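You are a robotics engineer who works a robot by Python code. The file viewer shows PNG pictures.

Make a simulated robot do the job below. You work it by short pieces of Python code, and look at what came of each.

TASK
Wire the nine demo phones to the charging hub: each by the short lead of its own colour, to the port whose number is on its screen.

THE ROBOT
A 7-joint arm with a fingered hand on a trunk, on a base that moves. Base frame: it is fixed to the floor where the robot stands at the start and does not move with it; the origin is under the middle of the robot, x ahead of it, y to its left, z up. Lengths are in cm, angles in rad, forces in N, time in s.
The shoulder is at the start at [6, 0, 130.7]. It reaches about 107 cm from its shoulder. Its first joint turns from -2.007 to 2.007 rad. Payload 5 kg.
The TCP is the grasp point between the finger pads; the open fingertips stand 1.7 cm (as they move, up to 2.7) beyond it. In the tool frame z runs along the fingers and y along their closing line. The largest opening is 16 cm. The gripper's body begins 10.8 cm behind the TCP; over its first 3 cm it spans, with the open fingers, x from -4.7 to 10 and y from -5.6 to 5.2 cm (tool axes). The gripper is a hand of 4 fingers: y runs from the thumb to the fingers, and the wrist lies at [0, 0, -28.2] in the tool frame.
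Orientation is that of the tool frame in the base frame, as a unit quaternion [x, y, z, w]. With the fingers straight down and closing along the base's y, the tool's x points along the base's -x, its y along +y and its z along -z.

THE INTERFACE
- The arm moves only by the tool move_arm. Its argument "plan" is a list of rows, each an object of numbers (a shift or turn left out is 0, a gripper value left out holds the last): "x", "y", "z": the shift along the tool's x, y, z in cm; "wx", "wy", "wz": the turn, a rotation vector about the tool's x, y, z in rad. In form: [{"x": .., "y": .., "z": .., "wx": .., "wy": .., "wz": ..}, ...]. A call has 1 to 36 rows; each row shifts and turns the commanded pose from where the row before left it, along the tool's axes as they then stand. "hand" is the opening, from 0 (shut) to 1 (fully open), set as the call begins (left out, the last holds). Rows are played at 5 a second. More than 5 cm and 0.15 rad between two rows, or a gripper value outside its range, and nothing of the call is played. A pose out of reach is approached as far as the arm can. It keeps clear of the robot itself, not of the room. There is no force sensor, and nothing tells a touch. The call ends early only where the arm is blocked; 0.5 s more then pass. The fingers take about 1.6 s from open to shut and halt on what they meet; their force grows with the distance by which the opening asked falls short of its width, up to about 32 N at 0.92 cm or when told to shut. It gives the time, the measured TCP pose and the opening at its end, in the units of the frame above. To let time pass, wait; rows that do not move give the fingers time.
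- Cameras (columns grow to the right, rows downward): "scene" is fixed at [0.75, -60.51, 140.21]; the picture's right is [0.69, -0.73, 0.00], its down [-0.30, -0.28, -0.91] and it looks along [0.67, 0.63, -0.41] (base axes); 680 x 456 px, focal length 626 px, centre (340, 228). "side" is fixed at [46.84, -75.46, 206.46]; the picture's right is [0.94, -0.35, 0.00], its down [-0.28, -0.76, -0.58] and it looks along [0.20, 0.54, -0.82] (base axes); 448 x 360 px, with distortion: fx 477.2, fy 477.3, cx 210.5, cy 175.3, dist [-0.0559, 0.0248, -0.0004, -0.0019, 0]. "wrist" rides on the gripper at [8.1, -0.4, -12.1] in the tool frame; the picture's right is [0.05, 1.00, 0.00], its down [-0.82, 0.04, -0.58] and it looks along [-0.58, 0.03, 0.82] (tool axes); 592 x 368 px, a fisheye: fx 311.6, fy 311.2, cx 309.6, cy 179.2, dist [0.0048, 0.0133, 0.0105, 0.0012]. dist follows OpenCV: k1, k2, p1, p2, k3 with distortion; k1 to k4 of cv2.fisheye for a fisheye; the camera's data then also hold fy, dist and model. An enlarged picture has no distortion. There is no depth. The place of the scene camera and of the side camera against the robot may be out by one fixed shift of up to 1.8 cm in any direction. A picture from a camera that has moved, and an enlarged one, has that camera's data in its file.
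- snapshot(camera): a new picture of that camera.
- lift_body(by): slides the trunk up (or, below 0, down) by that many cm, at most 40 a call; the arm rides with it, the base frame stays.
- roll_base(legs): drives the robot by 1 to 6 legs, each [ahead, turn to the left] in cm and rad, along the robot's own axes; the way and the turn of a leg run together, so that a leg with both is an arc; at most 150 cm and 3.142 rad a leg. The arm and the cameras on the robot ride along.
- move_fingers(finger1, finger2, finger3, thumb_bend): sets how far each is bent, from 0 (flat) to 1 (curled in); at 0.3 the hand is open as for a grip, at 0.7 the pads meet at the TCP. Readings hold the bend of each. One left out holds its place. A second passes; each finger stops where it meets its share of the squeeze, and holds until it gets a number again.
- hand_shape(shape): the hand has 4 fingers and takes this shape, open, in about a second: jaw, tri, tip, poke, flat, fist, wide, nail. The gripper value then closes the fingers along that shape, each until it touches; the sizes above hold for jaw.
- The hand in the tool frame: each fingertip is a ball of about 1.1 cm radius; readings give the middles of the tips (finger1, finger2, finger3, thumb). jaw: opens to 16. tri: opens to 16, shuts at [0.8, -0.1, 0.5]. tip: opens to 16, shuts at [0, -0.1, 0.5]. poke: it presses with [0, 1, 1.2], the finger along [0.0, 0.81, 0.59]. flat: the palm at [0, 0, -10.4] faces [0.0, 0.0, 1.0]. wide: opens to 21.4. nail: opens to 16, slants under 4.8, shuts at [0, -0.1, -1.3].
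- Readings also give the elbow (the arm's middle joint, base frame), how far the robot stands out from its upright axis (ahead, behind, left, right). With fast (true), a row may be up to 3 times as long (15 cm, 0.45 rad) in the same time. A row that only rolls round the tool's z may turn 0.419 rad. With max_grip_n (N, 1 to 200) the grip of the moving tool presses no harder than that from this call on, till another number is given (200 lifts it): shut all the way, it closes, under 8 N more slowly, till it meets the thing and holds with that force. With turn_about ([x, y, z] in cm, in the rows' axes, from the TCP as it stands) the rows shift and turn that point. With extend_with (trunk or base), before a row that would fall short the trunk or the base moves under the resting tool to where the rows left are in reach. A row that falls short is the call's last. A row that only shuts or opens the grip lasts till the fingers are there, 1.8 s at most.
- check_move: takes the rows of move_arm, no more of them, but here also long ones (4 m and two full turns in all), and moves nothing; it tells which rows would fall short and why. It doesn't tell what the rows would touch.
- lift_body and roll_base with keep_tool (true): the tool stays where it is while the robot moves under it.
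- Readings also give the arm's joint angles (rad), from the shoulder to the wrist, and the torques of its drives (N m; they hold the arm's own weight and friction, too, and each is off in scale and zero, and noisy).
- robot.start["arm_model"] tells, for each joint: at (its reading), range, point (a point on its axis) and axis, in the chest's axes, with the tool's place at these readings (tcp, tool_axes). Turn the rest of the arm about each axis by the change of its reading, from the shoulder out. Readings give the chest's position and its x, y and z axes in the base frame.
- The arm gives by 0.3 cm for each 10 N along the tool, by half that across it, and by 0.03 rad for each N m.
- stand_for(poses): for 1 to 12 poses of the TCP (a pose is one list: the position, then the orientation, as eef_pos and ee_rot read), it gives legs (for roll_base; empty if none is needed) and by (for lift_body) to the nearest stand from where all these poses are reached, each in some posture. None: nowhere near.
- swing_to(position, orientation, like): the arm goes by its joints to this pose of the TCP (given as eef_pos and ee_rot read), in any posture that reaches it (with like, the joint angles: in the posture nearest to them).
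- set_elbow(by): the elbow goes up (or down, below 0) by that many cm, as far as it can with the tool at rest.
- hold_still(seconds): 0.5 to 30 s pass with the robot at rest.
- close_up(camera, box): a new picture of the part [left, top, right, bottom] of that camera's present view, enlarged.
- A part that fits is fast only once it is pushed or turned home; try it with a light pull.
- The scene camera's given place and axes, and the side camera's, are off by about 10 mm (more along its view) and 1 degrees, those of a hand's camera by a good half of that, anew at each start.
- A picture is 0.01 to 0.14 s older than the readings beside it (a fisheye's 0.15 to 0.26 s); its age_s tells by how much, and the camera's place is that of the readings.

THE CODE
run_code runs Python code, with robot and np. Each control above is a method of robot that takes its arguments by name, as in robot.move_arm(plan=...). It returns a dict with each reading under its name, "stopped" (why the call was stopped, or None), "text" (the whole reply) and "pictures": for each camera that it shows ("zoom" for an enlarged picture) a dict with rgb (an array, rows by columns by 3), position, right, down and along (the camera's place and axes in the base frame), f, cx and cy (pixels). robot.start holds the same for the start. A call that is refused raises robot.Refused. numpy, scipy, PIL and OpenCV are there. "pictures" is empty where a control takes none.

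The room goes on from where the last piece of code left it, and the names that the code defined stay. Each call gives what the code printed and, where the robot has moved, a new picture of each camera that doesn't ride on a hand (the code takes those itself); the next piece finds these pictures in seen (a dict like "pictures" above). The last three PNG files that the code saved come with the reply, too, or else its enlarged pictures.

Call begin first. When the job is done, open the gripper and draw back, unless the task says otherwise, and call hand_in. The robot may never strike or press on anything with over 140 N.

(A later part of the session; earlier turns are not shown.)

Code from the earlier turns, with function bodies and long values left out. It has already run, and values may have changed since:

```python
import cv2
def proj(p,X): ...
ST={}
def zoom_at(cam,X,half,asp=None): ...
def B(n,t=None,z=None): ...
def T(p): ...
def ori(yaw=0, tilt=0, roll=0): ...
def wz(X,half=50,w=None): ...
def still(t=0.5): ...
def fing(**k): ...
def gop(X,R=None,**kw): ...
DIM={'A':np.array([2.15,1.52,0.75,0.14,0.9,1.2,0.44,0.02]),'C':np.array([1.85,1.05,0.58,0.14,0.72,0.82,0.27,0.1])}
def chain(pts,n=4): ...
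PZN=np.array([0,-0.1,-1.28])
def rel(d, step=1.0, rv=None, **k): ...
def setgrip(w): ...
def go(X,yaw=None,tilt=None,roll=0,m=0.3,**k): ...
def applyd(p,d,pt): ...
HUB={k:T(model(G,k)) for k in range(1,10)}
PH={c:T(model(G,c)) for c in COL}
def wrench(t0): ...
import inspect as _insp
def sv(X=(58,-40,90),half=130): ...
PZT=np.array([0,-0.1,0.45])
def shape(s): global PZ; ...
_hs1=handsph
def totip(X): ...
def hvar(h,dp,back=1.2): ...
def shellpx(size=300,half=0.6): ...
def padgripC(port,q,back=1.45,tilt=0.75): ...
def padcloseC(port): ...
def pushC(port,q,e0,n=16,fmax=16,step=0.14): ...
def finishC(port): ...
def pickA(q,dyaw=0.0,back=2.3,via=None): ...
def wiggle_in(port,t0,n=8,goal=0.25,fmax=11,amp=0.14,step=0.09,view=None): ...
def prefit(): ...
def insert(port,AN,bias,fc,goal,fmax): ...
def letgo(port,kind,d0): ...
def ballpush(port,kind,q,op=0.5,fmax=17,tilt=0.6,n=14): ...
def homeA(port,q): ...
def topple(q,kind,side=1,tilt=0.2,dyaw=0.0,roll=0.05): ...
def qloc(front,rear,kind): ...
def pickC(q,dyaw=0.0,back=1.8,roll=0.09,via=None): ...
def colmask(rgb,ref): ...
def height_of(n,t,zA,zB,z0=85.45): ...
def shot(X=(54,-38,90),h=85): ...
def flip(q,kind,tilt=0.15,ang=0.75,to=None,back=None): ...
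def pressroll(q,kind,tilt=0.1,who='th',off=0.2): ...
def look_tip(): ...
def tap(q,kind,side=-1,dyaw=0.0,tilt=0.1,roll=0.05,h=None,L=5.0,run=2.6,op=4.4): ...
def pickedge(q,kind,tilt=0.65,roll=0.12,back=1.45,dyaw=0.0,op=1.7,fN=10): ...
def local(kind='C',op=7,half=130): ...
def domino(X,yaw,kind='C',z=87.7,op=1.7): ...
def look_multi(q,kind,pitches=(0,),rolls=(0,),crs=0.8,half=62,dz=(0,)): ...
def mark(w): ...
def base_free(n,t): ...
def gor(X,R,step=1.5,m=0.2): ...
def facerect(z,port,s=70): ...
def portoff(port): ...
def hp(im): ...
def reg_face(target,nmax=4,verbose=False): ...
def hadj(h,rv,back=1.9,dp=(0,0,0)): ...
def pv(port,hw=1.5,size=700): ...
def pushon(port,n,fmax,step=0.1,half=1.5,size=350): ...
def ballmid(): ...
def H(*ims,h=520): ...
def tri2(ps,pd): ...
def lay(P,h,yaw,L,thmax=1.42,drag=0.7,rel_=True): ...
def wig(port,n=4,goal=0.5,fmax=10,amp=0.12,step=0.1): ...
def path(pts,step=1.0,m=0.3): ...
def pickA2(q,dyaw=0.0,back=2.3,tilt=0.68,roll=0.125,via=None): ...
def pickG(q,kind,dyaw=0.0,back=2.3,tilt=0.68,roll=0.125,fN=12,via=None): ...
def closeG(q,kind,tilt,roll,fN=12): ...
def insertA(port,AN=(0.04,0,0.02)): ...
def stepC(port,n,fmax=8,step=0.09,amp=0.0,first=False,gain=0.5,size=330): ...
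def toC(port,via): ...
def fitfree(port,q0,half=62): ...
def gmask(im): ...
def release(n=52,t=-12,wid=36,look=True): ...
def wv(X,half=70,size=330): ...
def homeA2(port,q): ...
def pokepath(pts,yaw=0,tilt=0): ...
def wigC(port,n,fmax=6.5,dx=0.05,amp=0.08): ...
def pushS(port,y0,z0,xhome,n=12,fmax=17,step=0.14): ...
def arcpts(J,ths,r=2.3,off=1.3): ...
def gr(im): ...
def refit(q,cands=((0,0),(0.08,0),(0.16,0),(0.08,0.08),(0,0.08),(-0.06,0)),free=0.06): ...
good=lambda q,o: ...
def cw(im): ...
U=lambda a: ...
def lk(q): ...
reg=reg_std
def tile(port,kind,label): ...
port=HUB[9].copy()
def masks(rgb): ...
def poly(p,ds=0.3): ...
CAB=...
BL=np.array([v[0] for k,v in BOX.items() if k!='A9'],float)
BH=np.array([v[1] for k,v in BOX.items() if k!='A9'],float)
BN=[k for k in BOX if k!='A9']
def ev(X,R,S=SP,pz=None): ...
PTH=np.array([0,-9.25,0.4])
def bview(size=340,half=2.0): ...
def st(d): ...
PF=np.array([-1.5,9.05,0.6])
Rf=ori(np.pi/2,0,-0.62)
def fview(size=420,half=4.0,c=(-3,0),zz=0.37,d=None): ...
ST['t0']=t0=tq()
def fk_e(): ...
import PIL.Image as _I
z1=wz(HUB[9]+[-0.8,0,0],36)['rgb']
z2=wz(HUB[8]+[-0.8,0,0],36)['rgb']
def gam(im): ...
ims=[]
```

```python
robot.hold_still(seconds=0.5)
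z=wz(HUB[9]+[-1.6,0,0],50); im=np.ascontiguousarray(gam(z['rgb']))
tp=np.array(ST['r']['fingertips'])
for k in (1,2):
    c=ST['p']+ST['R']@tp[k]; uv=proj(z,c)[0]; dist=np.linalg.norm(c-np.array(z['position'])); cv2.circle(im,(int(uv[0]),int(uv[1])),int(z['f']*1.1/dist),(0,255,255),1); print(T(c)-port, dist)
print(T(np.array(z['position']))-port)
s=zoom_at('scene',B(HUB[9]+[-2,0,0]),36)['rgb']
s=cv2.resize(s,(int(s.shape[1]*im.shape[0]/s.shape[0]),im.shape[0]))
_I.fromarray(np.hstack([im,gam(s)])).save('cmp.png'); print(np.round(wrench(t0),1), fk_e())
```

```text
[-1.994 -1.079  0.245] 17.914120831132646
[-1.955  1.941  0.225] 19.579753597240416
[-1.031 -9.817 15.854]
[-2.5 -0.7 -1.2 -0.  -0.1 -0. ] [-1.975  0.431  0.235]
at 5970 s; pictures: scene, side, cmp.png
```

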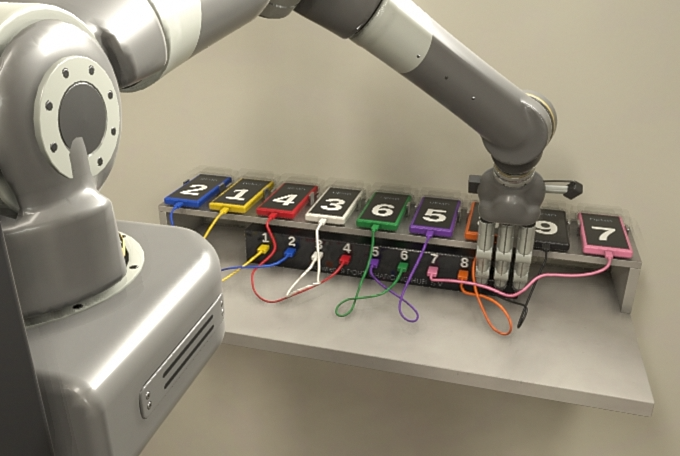

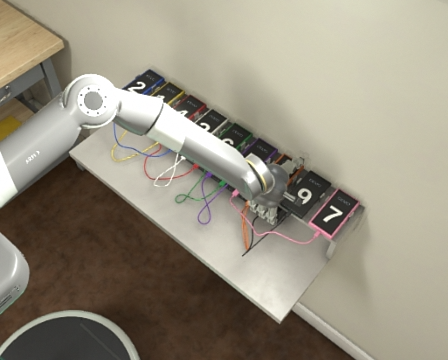

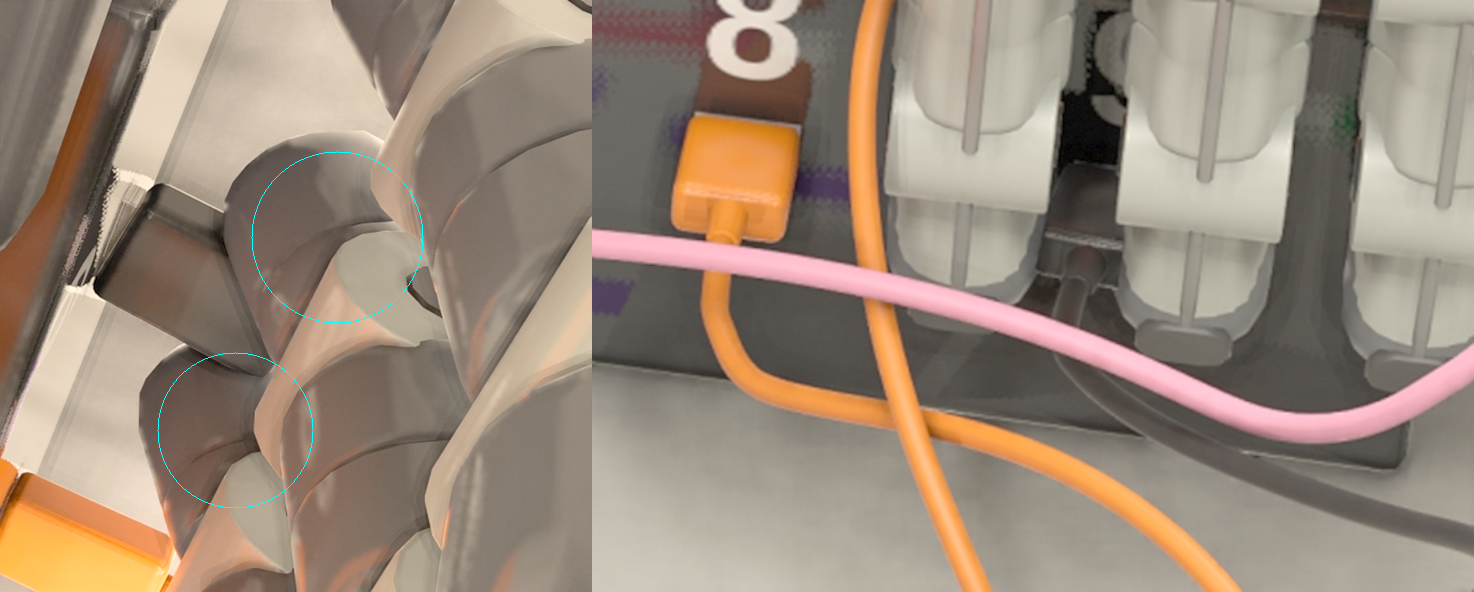

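```python
ims=[]
for i in range(4):
    rel([0.14,-0.14,-0.06]); f=wrench(t0); print(np.round(fk_e(),2), np.round(f,1))
    ims.append(fview(330,1.5,(-1.0,0)))
    if f[0]<-13 or fk_e()[0]>-1.55: break
_I.fromarray(np.hstack(ims)).save('fk.png'); print({k:np.round(PH[k],2) for k in ('orange','black')})
```

```text
[-2.1   0.46  0.02] [-1.6 -1.5 -1.3  0.4  0.2  0.2]
[-1.95  0.34  0.03] [-2.1 -0.7 -1.9  0.6  0.3  0.3]
[-1.77  0.26 -0.07] [-3.3  0.6 -1.   0.1 -0.1  0.1]
[-1.65  0.09 -0.17] [-4.1  1.5 -0.4  0.1  0.   0.1]
{'orange': array([ 69.23, -51.72,  95.66]), 'black': array([ 69.23, -61.11,  95.66])}
at 5973 s; pictures: scene, side, fk.png
```

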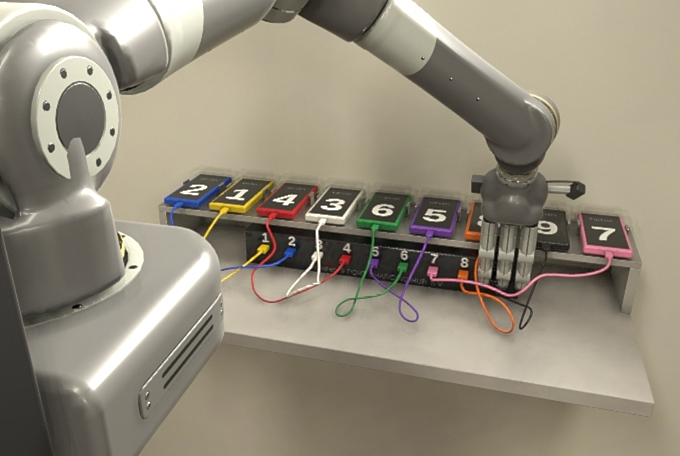

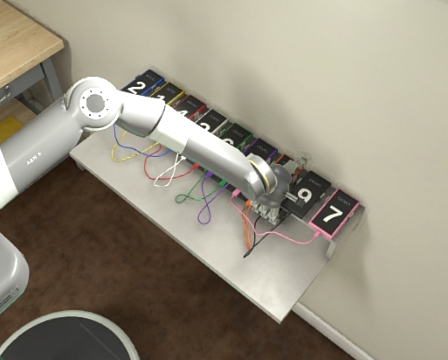

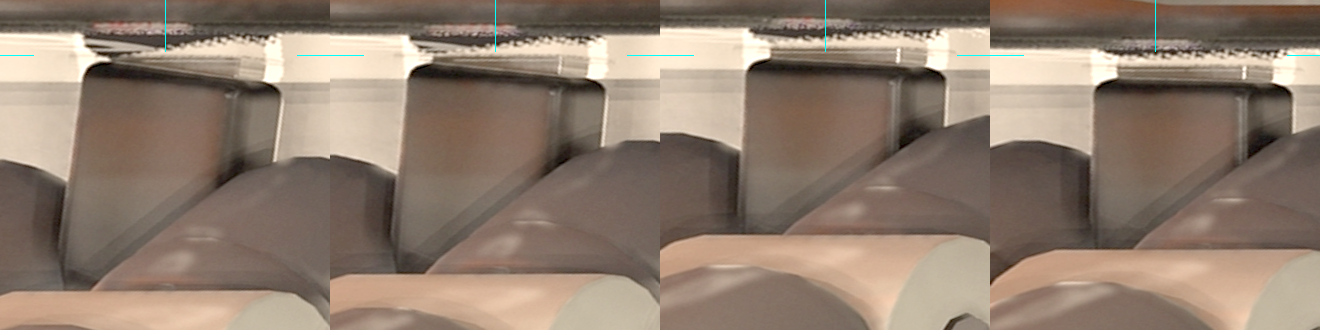

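```python
ims=[]
for i in range(8):
    rel([-0.25,0.0,0.0]); f=wrench(t0); print(np.round(fk_e(),2), np.round(f,1))
    if i%2==1: ims.append(fview(330,1.5,(-1.0,0)))
    if f[0]>6.5: ims.append(fview(330,1.5,(-1.0,0))); break
_I.fromarray(np.hstack(ims)).save('fk.png')
import types
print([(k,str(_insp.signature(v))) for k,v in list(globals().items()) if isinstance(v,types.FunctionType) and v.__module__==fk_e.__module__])
```

```text
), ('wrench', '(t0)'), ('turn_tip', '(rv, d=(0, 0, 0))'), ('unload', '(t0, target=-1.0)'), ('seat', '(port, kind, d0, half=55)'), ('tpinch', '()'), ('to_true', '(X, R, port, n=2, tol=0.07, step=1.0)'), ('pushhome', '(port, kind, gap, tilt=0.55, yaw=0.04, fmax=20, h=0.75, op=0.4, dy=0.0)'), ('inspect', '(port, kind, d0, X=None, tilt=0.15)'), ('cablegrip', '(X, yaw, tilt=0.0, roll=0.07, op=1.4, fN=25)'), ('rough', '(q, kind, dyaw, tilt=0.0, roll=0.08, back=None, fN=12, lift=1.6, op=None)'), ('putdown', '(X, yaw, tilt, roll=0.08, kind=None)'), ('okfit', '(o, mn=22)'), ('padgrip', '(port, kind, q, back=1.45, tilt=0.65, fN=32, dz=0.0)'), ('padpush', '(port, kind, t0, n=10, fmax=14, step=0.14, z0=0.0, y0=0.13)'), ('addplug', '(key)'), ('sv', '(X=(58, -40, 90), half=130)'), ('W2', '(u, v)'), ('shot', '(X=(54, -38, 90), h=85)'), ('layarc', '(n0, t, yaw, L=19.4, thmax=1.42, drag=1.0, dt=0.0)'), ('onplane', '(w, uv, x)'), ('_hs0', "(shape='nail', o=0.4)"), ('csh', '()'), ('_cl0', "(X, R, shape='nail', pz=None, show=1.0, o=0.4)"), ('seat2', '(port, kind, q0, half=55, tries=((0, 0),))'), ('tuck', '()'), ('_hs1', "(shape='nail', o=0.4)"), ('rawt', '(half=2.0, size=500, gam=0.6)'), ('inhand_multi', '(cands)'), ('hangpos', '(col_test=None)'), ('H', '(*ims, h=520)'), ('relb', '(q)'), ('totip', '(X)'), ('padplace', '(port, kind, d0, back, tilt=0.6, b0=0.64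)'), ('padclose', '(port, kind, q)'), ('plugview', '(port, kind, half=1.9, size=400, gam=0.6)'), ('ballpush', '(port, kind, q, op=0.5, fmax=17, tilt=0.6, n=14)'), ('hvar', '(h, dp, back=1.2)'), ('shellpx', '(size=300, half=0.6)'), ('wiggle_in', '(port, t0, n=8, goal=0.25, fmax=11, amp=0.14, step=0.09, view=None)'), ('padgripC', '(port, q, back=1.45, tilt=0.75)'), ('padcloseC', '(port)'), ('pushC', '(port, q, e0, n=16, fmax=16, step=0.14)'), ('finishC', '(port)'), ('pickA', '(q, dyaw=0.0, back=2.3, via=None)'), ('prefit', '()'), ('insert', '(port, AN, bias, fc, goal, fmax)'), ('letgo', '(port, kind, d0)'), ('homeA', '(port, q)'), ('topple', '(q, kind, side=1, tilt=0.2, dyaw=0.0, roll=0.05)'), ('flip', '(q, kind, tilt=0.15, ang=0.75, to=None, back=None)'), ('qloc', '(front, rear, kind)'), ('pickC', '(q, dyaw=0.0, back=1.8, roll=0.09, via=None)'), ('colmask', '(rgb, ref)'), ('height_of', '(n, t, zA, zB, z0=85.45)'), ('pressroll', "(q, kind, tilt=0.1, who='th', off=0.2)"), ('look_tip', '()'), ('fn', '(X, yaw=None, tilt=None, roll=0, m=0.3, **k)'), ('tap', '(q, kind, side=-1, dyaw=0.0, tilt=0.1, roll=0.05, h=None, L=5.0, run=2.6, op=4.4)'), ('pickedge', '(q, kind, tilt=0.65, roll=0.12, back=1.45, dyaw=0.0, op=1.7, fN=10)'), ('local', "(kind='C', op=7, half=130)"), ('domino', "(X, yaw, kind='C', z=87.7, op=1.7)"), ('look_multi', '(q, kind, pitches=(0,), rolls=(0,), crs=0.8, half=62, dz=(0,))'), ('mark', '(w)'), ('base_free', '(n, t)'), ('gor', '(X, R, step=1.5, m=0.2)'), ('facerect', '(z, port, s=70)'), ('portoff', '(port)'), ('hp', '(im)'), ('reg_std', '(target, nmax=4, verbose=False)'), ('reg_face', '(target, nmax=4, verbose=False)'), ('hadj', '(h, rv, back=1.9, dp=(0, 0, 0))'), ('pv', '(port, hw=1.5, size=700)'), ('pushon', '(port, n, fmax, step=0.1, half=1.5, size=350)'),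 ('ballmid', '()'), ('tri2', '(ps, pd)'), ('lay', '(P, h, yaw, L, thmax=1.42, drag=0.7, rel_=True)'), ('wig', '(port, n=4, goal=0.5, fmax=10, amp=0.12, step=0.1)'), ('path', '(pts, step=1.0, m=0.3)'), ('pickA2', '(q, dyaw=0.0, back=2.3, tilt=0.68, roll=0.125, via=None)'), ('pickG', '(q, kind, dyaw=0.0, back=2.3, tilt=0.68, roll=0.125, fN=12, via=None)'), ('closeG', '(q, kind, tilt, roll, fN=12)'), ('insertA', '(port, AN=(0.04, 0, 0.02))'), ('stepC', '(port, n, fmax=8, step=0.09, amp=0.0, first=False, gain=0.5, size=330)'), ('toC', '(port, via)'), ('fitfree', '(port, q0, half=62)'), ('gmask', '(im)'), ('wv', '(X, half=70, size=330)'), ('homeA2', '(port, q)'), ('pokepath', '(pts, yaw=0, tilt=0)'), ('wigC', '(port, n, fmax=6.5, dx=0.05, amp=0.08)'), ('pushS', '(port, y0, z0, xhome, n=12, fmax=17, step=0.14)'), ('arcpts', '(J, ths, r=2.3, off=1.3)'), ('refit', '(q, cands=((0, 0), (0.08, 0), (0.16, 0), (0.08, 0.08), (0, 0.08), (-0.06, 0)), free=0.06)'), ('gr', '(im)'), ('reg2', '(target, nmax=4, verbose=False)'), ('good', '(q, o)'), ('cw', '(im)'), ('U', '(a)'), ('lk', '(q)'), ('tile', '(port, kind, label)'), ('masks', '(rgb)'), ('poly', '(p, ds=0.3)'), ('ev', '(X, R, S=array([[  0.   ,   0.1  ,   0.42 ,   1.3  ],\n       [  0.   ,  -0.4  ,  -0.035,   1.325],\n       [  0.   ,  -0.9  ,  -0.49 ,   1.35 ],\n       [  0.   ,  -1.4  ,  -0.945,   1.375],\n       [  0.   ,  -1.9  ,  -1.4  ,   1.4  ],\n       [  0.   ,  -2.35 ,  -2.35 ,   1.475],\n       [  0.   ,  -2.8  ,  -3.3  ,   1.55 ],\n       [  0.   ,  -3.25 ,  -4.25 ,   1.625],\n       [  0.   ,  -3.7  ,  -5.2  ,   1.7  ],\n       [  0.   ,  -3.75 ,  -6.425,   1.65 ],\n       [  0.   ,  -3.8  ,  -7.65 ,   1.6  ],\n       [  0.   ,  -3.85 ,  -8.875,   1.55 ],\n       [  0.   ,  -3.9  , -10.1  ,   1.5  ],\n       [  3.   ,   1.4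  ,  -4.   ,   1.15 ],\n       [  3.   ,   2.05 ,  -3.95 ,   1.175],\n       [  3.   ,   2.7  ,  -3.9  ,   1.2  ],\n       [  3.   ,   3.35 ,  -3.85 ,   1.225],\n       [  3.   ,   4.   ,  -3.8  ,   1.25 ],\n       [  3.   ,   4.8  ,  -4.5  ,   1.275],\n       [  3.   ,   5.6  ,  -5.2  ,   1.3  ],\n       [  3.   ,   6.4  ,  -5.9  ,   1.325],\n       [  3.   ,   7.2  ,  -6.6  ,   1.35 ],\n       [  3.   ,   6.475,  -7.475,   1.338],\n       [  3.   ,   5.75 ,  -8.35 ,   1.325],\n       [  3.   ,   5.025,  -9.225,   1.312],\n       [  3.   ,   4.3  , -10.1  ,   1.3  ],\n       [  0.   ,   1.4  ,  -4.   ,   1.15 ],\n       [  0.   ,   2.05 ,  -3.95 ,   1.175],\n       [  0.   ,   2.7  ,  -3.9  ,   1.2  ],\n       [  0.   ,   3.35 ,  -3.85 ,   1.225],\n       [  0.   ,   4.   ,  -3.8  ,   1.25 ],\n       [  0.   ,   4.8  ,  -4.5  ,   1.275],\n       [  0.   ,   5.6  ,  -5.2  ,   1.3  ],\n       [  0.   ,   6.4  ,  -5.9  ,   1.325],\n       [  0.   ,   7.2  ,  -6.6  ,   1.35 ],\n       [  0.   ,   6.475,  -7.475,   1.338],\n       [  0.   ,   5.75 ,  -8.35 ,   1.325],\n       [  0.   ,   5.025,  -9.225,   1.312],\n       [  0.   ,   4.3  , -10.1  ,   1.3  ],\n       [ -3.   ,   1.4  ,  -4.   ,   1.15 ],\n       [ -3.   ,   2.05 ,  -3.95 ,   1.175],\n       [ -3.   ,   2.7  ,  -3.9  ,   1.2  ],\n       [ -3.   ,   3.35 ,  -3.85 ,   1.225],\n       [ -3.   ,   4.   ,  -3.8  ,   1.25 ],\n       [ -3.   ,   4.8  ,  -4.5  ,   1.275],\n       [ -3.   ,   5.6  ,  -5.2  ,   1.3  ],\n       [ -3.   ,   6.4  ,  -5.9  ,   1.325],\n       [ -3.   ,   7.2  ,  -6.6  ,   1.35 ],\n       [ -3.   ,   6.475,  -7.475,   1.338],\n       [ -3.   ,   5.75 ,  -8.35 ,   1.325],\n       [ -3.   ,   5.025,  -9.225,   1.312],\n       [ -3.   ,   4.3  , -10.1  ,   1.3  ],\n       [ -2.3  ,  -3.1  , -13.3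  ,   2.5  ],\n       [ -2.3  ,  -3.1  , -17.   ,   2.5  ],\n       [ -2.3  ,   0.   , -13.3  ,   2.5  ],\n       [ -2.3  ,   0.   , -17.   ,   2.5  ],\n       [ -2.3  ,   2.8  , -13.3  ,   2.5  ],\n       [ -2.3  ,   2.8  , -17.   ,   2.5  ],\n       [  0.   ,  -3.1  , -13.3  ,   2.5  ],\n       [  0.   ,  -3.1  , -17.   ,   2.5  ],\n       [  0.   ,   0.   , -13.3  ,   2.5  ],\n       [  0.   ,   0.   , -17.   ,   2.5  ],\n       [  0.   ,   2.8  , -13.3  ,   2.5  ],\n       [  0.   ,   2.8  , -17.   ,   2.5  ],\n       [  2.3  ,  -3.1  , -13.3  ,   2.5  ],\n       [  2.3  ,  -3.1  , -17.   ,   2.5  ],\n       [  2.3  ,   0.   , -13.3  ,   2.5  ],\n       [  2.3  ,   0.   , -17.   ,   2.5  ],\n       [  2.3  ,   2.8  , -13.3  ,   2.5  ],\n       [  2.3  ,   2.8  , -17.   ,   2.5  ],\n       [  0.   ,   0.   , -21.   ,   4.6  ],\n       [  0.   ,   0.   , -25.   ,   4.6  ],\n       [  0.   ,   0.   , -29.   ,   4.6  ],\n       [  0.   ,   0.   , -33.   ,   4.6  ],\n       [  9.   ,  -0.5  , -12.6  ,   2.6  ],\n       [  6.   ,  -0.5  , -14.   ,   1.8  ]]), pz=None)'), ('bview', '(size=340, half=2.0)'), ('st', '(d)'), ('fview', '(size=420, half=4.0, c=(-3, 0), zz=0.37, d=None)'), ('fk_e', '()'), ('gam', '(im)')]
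at 5978 s; pictures: scene, side, fk.png
```

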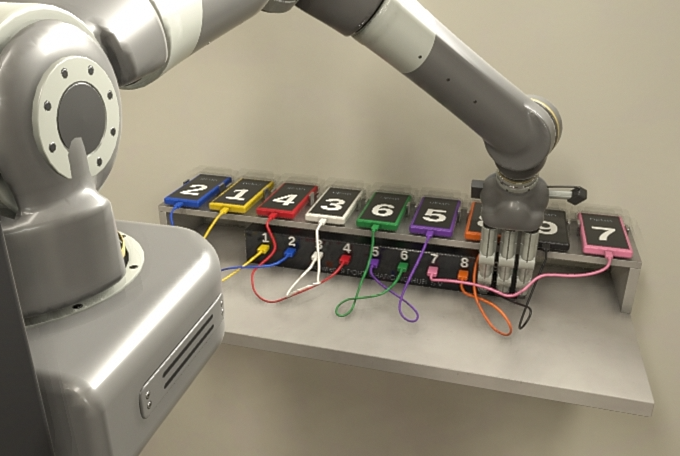

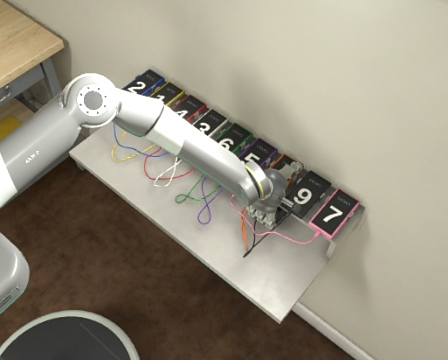

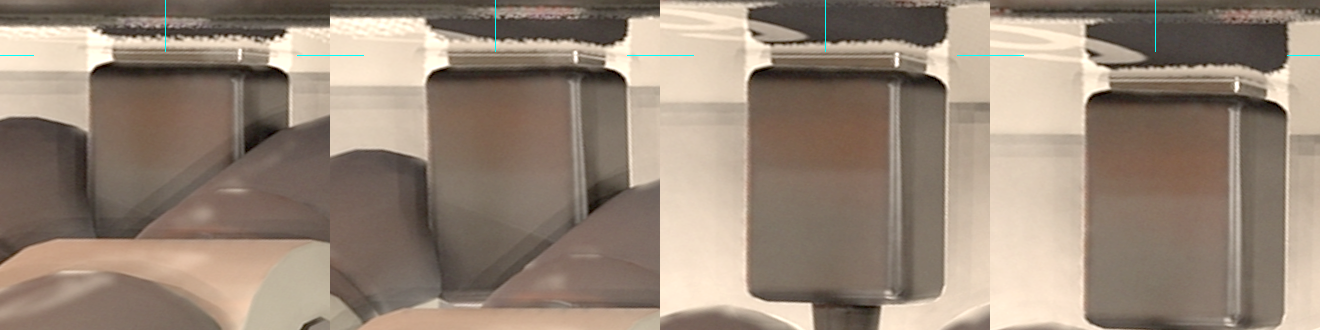

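```python
print(np.round(fk_e(),2), np.round(wrench(t0),1))
print(PZN, PTH, PF)
_I.fromarray(fview(330,1.5,(-1.0,0))).save('fk.png')
```

```text
[-3.56 -0.07 -0.13] [ 1.3 -0.1 -1.   0.1  0.5 -0.1]
[ 0.   -0.1  -1.28] [ 0.   -9.25  0.4 ] [-1.5   9.05  0.6 ]
at 5978 s; pictures: fk.png
```

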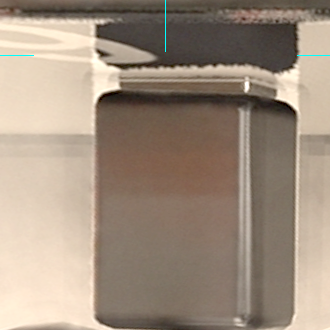

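```python
print(BN); print({k:np.round(v[::8],1).tolist() for k,v in CAB.items()})
_I.fromarray(sv((64,-54,90),60)).save('fk.png')
```

```text
['hub', 'shelf', 'sideL', 'sideR', 'phones', 'clips', 'wall', 'table', 'Cblack', 'A8', 'Corange', 'A7', 'Cpink', 'A5', 'A6', 'Cgreen', 'Cpurple', 'A4', 'A3', 'Cwhite', 'A2', 'Cred', 'A1', 'Cyellow', 'Cblue']
{'pink': [[66.3, -43.3, 88.9], [64.0, -44.6, 89.5], [63.0, -47.0, 90.4], [62.5, -49.4, 90.6], [61.6, -52.2, 90.8], [60.7, -54.7, 90.6], [59.8, -57.0, 91.4], [60.3, -59.0, 92.6], [61.5, -61.0, 93.6], [62.2, -63.7, 94.2], [62.9, -65.8, 94.6], [63.5, -68.0, 95.0], [65.5, -69.7, 95.4]], 'orC': [[66.6, -51.7, 95.7], [64.5, -51.6, 93.5], [62.7, -51.7, 91.3], [61.0, -52.0, 89.8], [59.3, -53.4, 88.5], [57.5, -54.8, 87.2]], 'bkC': [[66.6, -61.1, 95.7], [64.1, -60.8, 94.6], [62.2, -60.4, 93.0], [60.4, -59.9, 91.4], [58.8, -59.4, 89.8], [57.0, -59.0, 88.0], [55.2, -58.6, 86.2]], 'orA': [[66.3, -48.5, 88.9], [63.8, -49.0, 88.3], [62.1, -51.0, 88.0], [60.4, -53.0, 88.0]], 'puC': [[66.6, -42.3, 95.7], [64.0, -42.3, 94.5], [62.2, -42.2, 93.0], [60.2, -42.0, 91.2], [58.6, -42.0, 89.6], [56.7, -42.0, 87.7]], 'bkA': [[66.1, -53.9, 88.9], [63.4, -54.8, 88.3], [61.6, -56.4, 88.0]]}
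at 5978 s; pictures: fk.png
```

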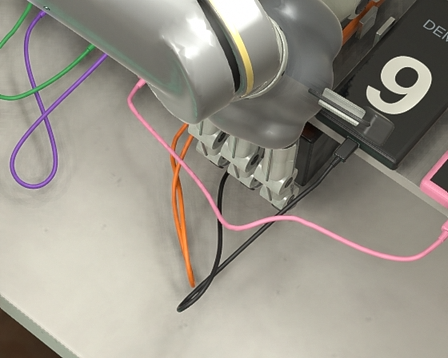

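```python
tp=np.array(ST['r']['fingertips']); print('thumb',T(ST['p']+ST['R']@tp[3]), [ (n,BL[i],BH[i]) for i,n in enumerate(BN) if n in('phones','clips')])
ims=[]
for i in range(3):
    rel([0,0.05,-0.3]); f=wrench(t0); print(np.round(fk_e(),2), np.round(f,1))
    if f[2]>4: break
ims.append(fview(330,2.2,(-1.7,0)))
for i in range(6):
    rel([0.2,0.0,0.0]); f=wrench(t0); print(np.round(fk_e(),2), np.round(f,1))
    if i%2==1: ims.append(fview(330,2.2,(-1.7,0)))
    if f[0]<-8: ims.append(fview(330,2.2,(-1.7,0))); break
_I.fromarray(np.hstack(ims)).save('fk.png')
```

```text
thumb [ 80.477 -55.3    99.578] [('phones', array([ 69.224, -74.229,  95.003]), array([84.004,  8.371, 96.403])), ('clips', array([ 73.004, -74.929,  95.003]), array([84.004,  9.071, 97.303]))]
[-3.61  0.21 -0.5 ] [-1.   0.7  1.1 -0.  -0.1 -0. ]
[-3.47  0.15 -0.78] [ 1.  -0.3 -0.4  0.3  0.4  0.1]
[-3.68  0.27 -1.1 ] [ 0.9 -0.4 -1.6  0.2  0.1  0. ]
[-3.36  0.34 -1.11] [ 0.6 -0.6 -0.4  0.3  0.1  0.1]
[-3.14  0.08 -1.09] [-0.1  0.1 -0.6  0.1 -0.   0.1]
[-2.95  0.11 -0.92] [-0.8  0.7  0.6 -0.1 -0.  -0. ]
[-2.66  0.23 -1.04] [ 1.4 -0.1 -1.5  0.1  0.3  0.1]
[-2.51  0.18 -1.05] [-0.6  0.  -1.   0.1 -0.2  0. ]
[-2.43  0.21 -1.01] [-0.6  0.1 -0.2 -0.   0.1 -0.1]
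at 5983 s; pictures: scene, side, fk.png
```

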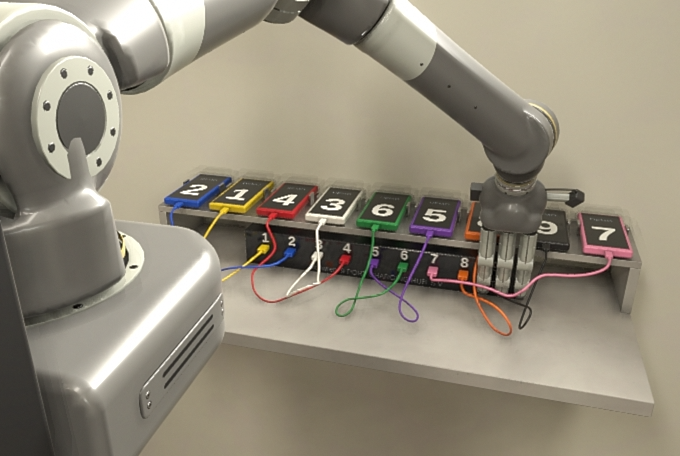

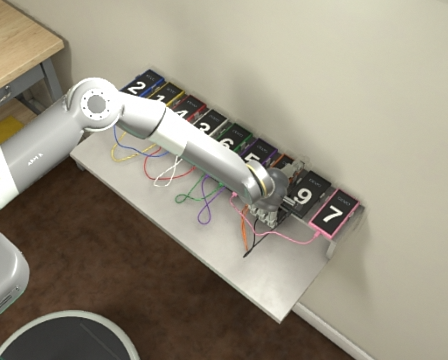

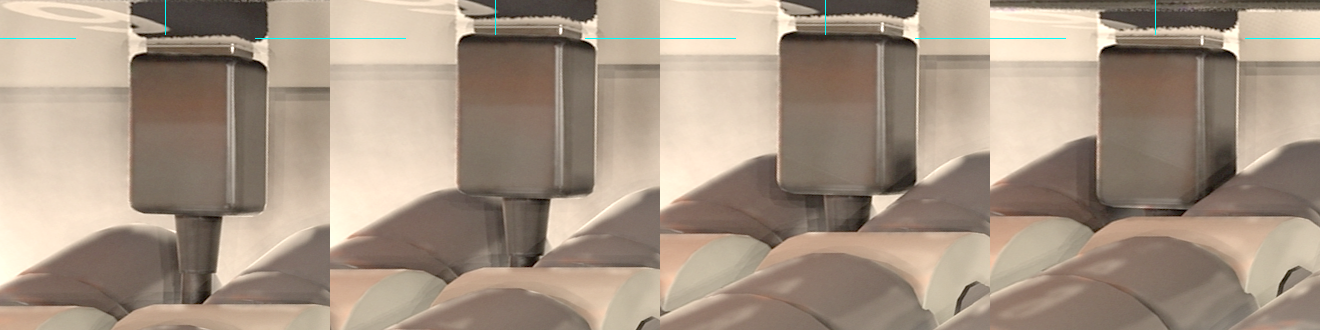

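```python
ims=[]
for i in range(5):
    rel([0.16,-0.03,0.0]); f=wrench(t0); print(np.round(fk_e(),2), np.round(f,1))
    ims.append(fview(300,1.8,(-1.3,0)))
    if f[0]<-12 or fk_e()[0]>-1.55: break
_I.fromarray(np.hstack(ims)).save('fk.png')
_I.fromarray(gam(zoom_at('scene',B(HUB[9]+[-2,0,0]),36)['rgb'])).save('sc.png')
```

```text
[-2.28  0.27 -1.19] [ 0.6 -1.  -1.4  0.4  0.4  0.1]
[-2.06  0.29 -1.24] [-0.1  0.2 -0.5  0.1  0.5  0.1]
[-2.05  0.1  -1.28] [-1.7  0.2 -1.1  0.2 -0.4  0.1]
[-1.88  0.07 -1.13] [-1.   0.3 -1.6  0.3  0.6  0.1]
[-1.7   0.08 -1.08] [-1.1 -0.8 -2.5  0.7  0.6  0.4]
at 5987 s; pictures: scene, side, fk.png, sc.png
```

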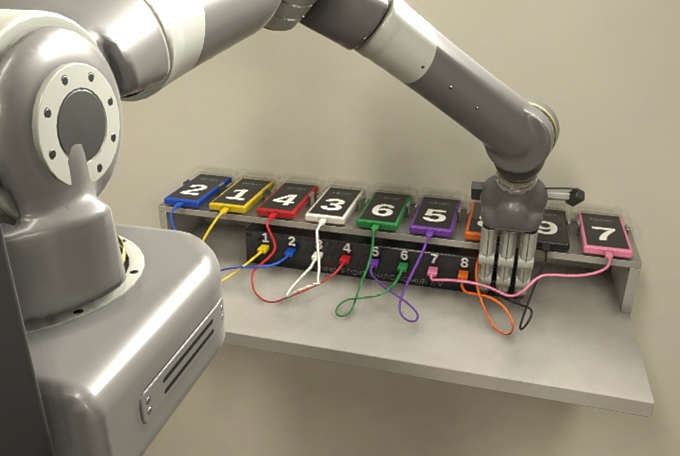

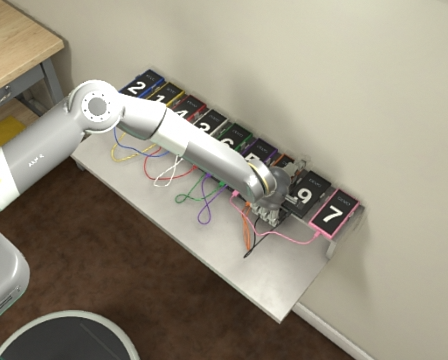

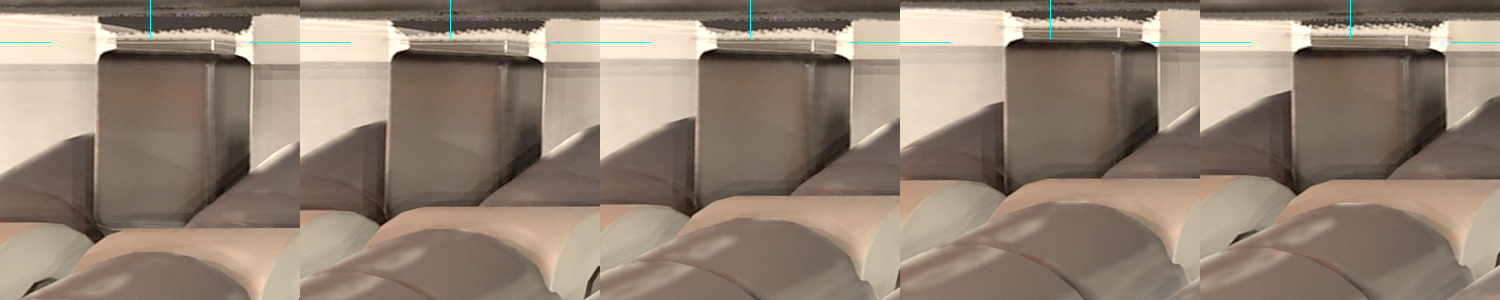

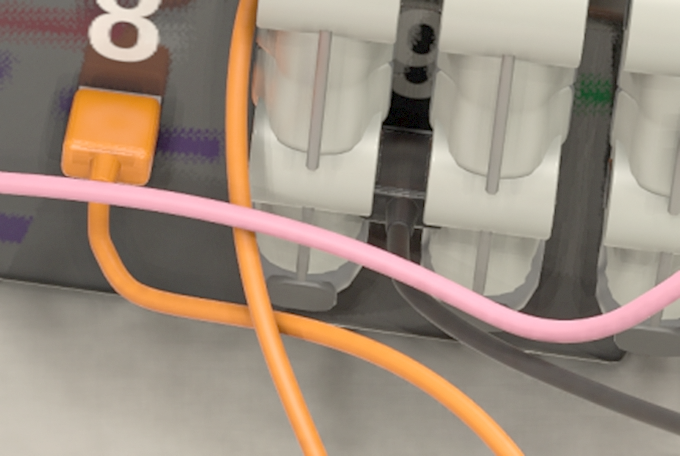

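```python
for i in range(5):
    rel([-0.4,0.0,0.0]); f=wrench(t0); print(np.round(fk_e(),2), np.round(f,1))
    if f[0]>6: break
a=fview(400,2.2,(-1.7,0))
gop([65.2,-53.6,88.0],Rf,step=0.6); gop([65.0,-53.6,88.8],Rf,step=0.6); gop([65.0,-53.6,91.0],Rf,step=0.7); print(np.round(wrench(t0),1))
gop([64.9,-54.6,91.2],Rf,step=0.7); b=fview(400,2.2,(-1.7,0))
_I.fromarray(np.hstack([a,b])).save('fk.png')
```

```text
[-1.78  0.15 -1.07] [ 0.5  0.1 -1.7  0.3  0.1  0.2]
[-2.07  0.05 -1.21] [ 1.1  1.4  0.3 -0.4 -0.3 -0.1]
[-2.77 -0.07 -1.15] [ 1.6 -0.7 -2.4  0.2  0.1  0.1]
[-3.28  0.09 -1.14] [ 0.3  0.1 -1.1 -0.1 -0.1 -0.1]
[-3.37  0.01 -1.22] [ 2.4 -2.2 -2.6  0.6  0.3  0.1]
[-2.6  2.7  1.7 -0.7 -0.6 -0.3]
at 5994 s; pictures: scene, side, fk.png
```

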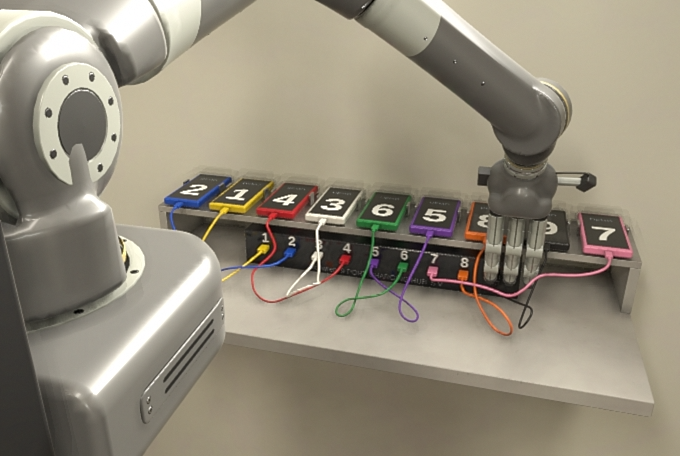

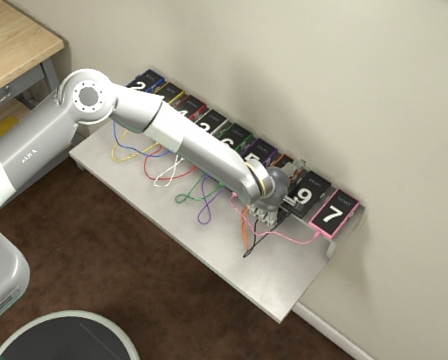

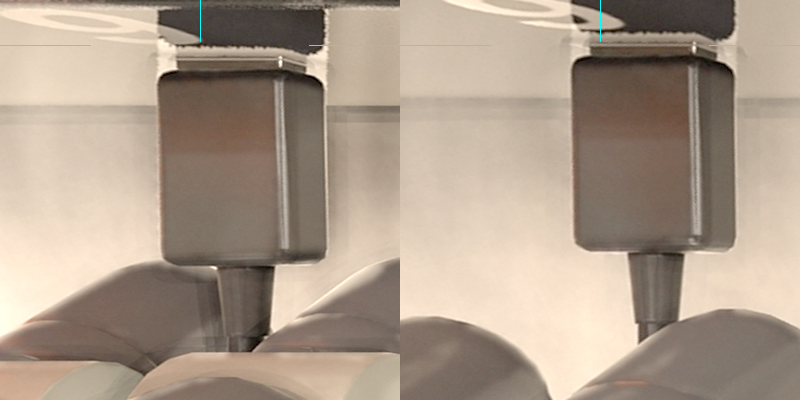

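```python
for X in ([64.2,-54.6,95.5],[63.5,-54.6,100],[50,-54.6,105]): gop(X,Rf,step=1.5 if X[0]>55 else 3)
PZ=PZN; go([48,-50,110],-3*np.pi/2,0,0,m=None)
print(ST['r']['joint angles'])
go([48,-50,112],-np.pi,0,0,m=None)
print(ST['r']['joint angles'])
shape('tip'); setgrip(2.2); print(ST['r']['bend'], ST['r']['fingertips'])
FT={}
ims=[]
for b in (0.0,0.15,0.3,0.45,0.6,0.75,0.9,1.0):
    fing(finger1=b,finger3=b); FT[b]=np.array(ST['r']['fingertips']); print(b,ST['r']['bend'],FT[b].tolist())
    if b in (0.0,0.45,0.75,1.0): ims.append(zoom_at('scene',ST['p']+ST['R']@np.array([0,2,-5.]),110)['rgb'])
_I.fromarray(np.vstack([np.hstack(ims[:2]),np.hstack(ims[2:])])).save('fk.png')
```

```text
[-0.293, 0.922, -1.168, 1.819, 0.595, 1.295, 1.576]
[-0.08, 0.654, -0.798, 1.805, 0.278, 1.093, 0.323]
tip 15.99 [0.04, 0.3, 0.01, 0.29] [[2.92, 12.12, -1.12], [-0.02, 9.04, 0.78], [-2.95, 12.37, -1.48], [0.02, -9.32, 0.37]]
[0.04, 0.68, 0.01, 0.64] [[2.97, 12.05, -1.06], [0.02, 1.69, 0.56], [-3.0, 12.38, -1.38], [0.02, -2.29, 0.31]]
0.0 [0.01, 0.65, 0.01, 0.64] [[2.98, 12.43, -1.47], [0.02, 2.07, 0.61], [-3.0, 12.38, -1.38], [0.01, -2.43, 0.46]]
0.15 [0.14, 0.65, 0.09, 0.64] [[2.99, 11.02, -0.42], [0.02, 2.07, 0.61], [-2.96, 11.53, -0.53], [0.01, -2.43, 0.46]]
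0.3 [0.3, 0.65, 0.23, 0.64] [[2.97, 9.11, 0.51], [0.02, 2.07, 0.61], [-3.05, 9.85, 0.36], [0.01, -2.43, 0.46]]
0.45 [0.4, 0.65, 0.36, 0.64] [[2.97, 6.93, 0.76], [0.02, 2.07, 0.61], [-3.01, 7.84, 0.85], [0.01, -2.43, 0.46]]
0.6 [0.6, 0.65, 0.59, 0.64] [[3.03, 3.08, 0.48], [0.02, 2.07, 0.61], [-3.0, 3.21, 0.83], [0.01, -2.43, 0.46]]
0.75 [0.74, 0.65, 0.75, 0.64] [[2.93, 0.05, -0.06], [0.02, 2.07, 0.61], [-3.02, 0.14, -0.07], [0.01, -2.43, 0.46]]
0.9 [0.86, 0.65, 0.86, 0.64] [[3.06, -1.98, -2.23], [0.02, 2.07, 0.61], [-3.0, -1.89, -2.26], [0.01, -2.43, 0.46]]
1.0 [0.98, 0.65, 0.99, 0.37] [[3.05, -2.63, -4.85], [0.02, 2.07, 0.61], [-3.04, -2.62, -4.83], [0.01, -2.43, 0.46]]
at 6017 s; pictures: scene, side, fk.png
```

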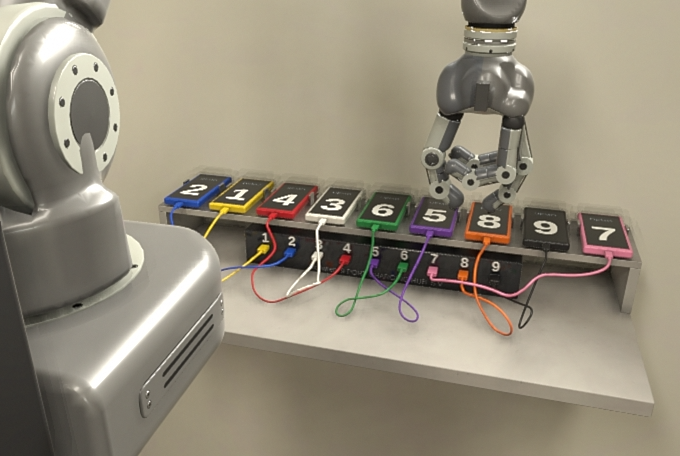

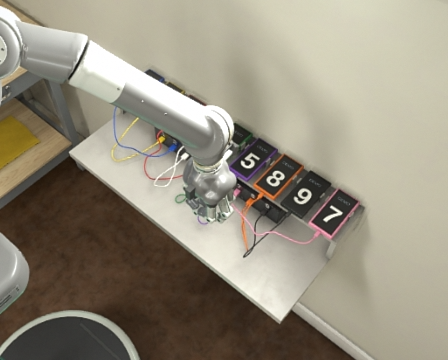

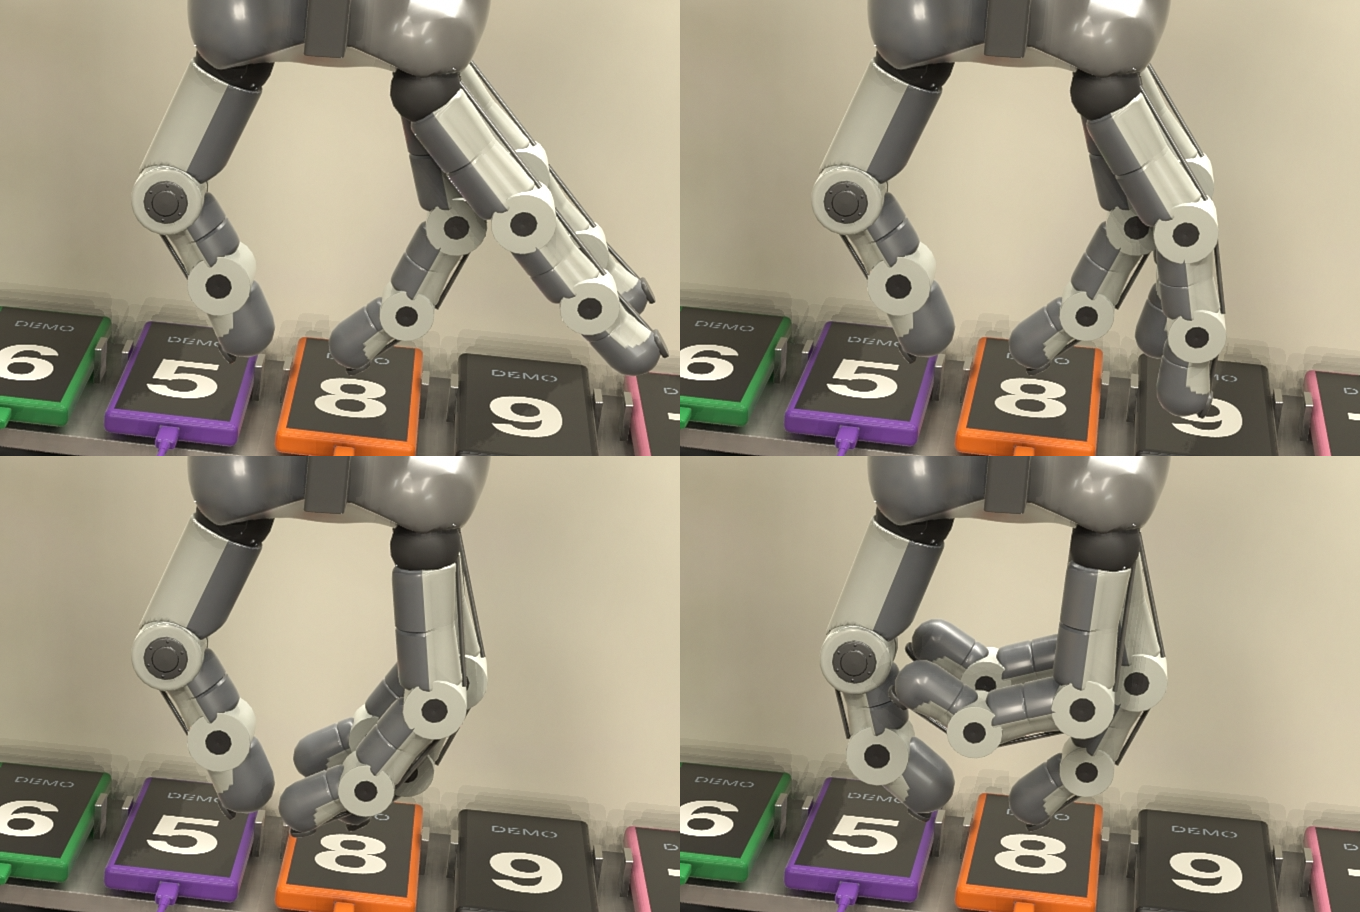

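```python
from scipy.optimize import least_squares
TIPB={0.0:(12.42,-1.45),0.14:(11.02,-0.42),0.3:(9.11,0.51),0.4:(6.93,0.8),0.6:(3.1,0.6),0.75:(0.1,-0.06),0.86:(-1.94,-2.25),0.99:(-2.62,-4.84)}
def fchain(b,x):
    ks=sorted(TIPB); tip=np.array([np.interp(b,ks,[TIPB[k][i] for k in ks]) for i in (0,1)])
    def pts(a):
        th=[a[0],a[0]-a[1],a[0]-1.65*a[1]]; P=[np.array([4.3,-10.1])]
        for L,t in zip((5.3,4.0,2.6),th): P.append(P[-1]+L*np.array([np.sin(t),np.cos(t)]))
        return P
    a=least_squares(lambda a:pts(a)[-1]-tip,[0.5,0.5],bounds=([-1,0],[1.5,2.2])).x; P=pts(a); P[-1]=tip
    return np.array(chain([(x,p[0],p[1],r) for p,r in zip(P[::-1],(1.12,1.2,1.35,1.3))]))
bs=[0,0.14,0.3,0.4,0.5,0.6,0.7,0.78,0.86,0.93,0.99]
F1={b:fchain(b,3) for b in bs}; F3={b:fchain(b,-3) for b in bs}
S0=_hs1('tip',0.0); core=np.vstack([np.array(S0[k]) for k in ('f2','th','palm','cam')])
core[:len(S0['f2']),1]-=0.1
print(PZT)
BNs=list(BN)
def ev2(X,R,S):
    c=T(B(X)-R@PZT+S[:,:3]@R.T); r=S[:,3]
    dd=np.maximum(BL[:,None]-c,c-BH[:,None]); d=np.where((dd>0).any(2),np.linalg.norm(np.maximum(dd,0),axis=2),dd.max(2))-r; db=d.min(1)
    out={'box':db.min(),'bn':BN[db.argmin()]}
    for k,p in CAB.items():
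        if k=='bkA': continue
        out[k]=(np.linalg.norm(c[:,None]-p,axis=2)-r[:,None]).min()-0.18
    return out
def sc(o): return min(o['box']-0.2,o['pink']+0.5,o['orC']+0.3,o['bkC']+0.3,o['puC']+0.3,o['orA']+0.8)
X=HUB[9]+[-2.9,0,0]; res=[]
for fam in (0,1):
  for dy in (-0.3,-0.15,0,0.15,0.3):
    for tl in (0.2,0.3,0.4,0.5,0.6,0.7,0.8,0.9):
      for ro in (-0.2,-0.1,0,0.1,0.2):
        R=ori(dy,tl,ro) if fam==0 else ori(dy-np.pi,-tl,-ro)
        s0=sc(ev2(X,R,core))
        if s0<-0.6: continue
        s1=max((sc(ev2(X,R,F1[b])),b) for b in bs); s3=max((sc(ev2(X,R,F3[b])),b) for b in bs)
        res.append((min(s0,s1[0],s3[0]),fam,dy,tl,ro,s0,s1,s3))
res.sort(reverse=True)
for r_ in res[:25]: print(np.round(r_[:6],2),np.round(r_[6],2),np.round(r_[7],2))
_I.fromarray(sv((64,-54,90),60)).save('fk.png')
```

```text
[ 0.   -0.1   0.52]
[ 0.69  1.   -0.15  0.6   0.1   0.69] [0.79 0.86] [1.14 0.  ]
[ 0.66  1.   -0.3   0.4   0.1   0.92] [0.66 0.  ] [1.33 0.  ]
[0.65 1.   0.   0.6  0.   0.65] [0.89 0.86] [0.94 0.  ]
[ 0.64  1.   -0.3   0.6   0.1   0.74] [0.64 0.86] [1.07 0.  ]
[ 0.63  1.   -0.3   0.4   0.    0.63] [0.66 0.  ] [1.38 0.  ]
[ 0.6  1.   0.   0.6 -0.1  0.6] [0.81 0.86] [0.62 0.  ]
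[ 0.59  1.   -0.15  0.6   0.    0.59] [0.69 0.  ] [1.28 0.  ]
[0.57 1.   0.   0.7  0.   0.57] [1.07 0.86] [1.24 0.  ]
[ 0.57  1.   -0.15  0.5   0.1   0.69] [0.57 0.  ] [1.22 0.  ]
[ 0.55  1.   -0.15  0.7   0.    0.55] [1.04 0.86] [1.21 0.  ]
[ 0.53  1.   -0.15  0.8   0.    0.53] [1.05 0.86] [1.03 0.  ]
[ 0.5   1.   -0.15  0.7   0.1   0.5 ] [0.96 0.86] [0.79 0.  ]
[ 0.47  1.   -0.15  0.5   0.    0.63] [0.47 0.  ] [1.09 0.  ]
[ 0.44  1.   -0.3   0.5   0.    0.53] [0.44 0.  ] [1.43 0.  ]
[ 0.44  1.   -0.3   0.3   0.1   0.74] [0.44 0.  ] [1.18 0.  ]
[ 0.43  1.   -0.3   0.4   0.2   0.58] [0.43 0.  ] [0.61 0.  ]
[ 0.43  1.   -0.3   0.6   0.    0.43] [0.45 0.86] [1.32 0.  ]
[ 0.43  1.   -0.3   0.7   0.1   0.43] [0.97 0.86] [0.79 0.  ]
[ 0.42  1.   -0.3   0.3   0.    0.72] [0.42 0.  ] [1.17 0.  ]
[0.41 1.   0.   0.5  0.1  0.41] [0.53 0.86] [0.69 0.  ]
[ 0.41  1.    0.    0.4  -0.1   0.53] [0.41 0.93] [0.6  0.78]
[ 0.41  1.   -0.3   0.5   0.1   0.84] [0.41 0.14] [1.23 0.  ]
[0.4  1.   0.   0.5  0.   0.73] [0.49 0.86] [0.4 0. ]
[ 0.38  1.   -0.3   0.3  -0.1   0.4 ] [0.38 0.  ] [1.23 0.  ]
[ 0.36  0.    0.3   0.2  -0.2   0.36] [0.68 0.  ] [0.44 0.  ]
at 6017 s; pictures: fk.png
```

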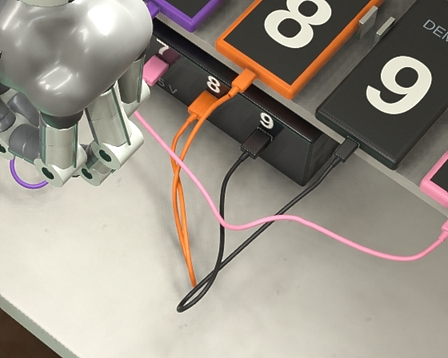

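```python
def overlay(cam,half):
    z=zoom_at(cam,B([62.5,-54,91]),half); im=np.ascontiguousarray(z['rgb'].copy())
    for k,p in CAB.items():
        for q_ in p[::3]:
            u,v=proj(z,B(q_))[0]; cv2.circle(im,(int(u),int(v)),2,(0,255,255),-1)
    return im
a=overlay('scene',85); b=overlay('side',55)
b=cv2.resize(b,(int(b.shape[1]*a.shape[0]/b.shape[0]),a.shape[0]))
_I.fromarray(np.hstack([a,b])).save('fk.png')
```

```text
at 6017 s; pictures: fk.png
```

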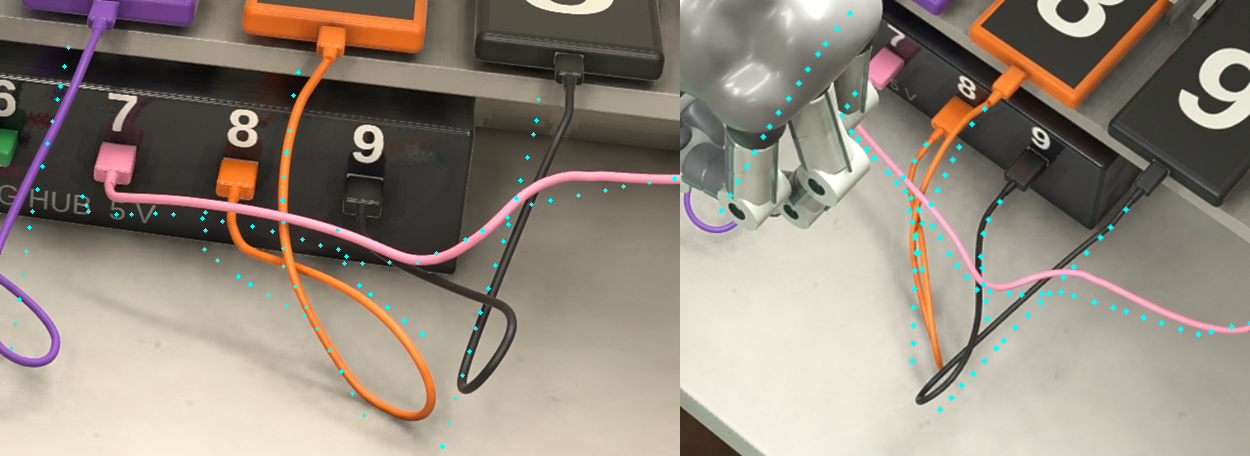

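```python
fing(finger1=0.86,finger3=0.86); setgrip(8); print(ST['r']['bend'])
VW=[]
for X_,tl in (([60,-47,107],-0.45),([60,-59,107],-0.45),([57,-53,104],-0.7)):
    go(X_,-np.pi,tl,0,m=None,step=2.5); still(); reg(HUB[9]); print(ST['nobs'],ST['rms'],np.round(T(ST['d'][:3]),2))
    z=applyd(wz([63.5,-53.5,91],115),ST['d'],ST['p']); VW.append(z)
_I.fromarray(np.hstack([gam(z['rgb'])[::-1,::-1] for z in VW])).save('fk.png')
```

```text
[0.02, 0.5, 0.02, 0.51]
4 0.006403833591608311 [-0.01  0.04 -0.09]
4 0.010450045557495676 [0.06 0.17 0.03]
4 0.006335078614987295 [ 0.07  0.06 -0.19]
at 6025 s; pictures: scene, side, fk.png
```

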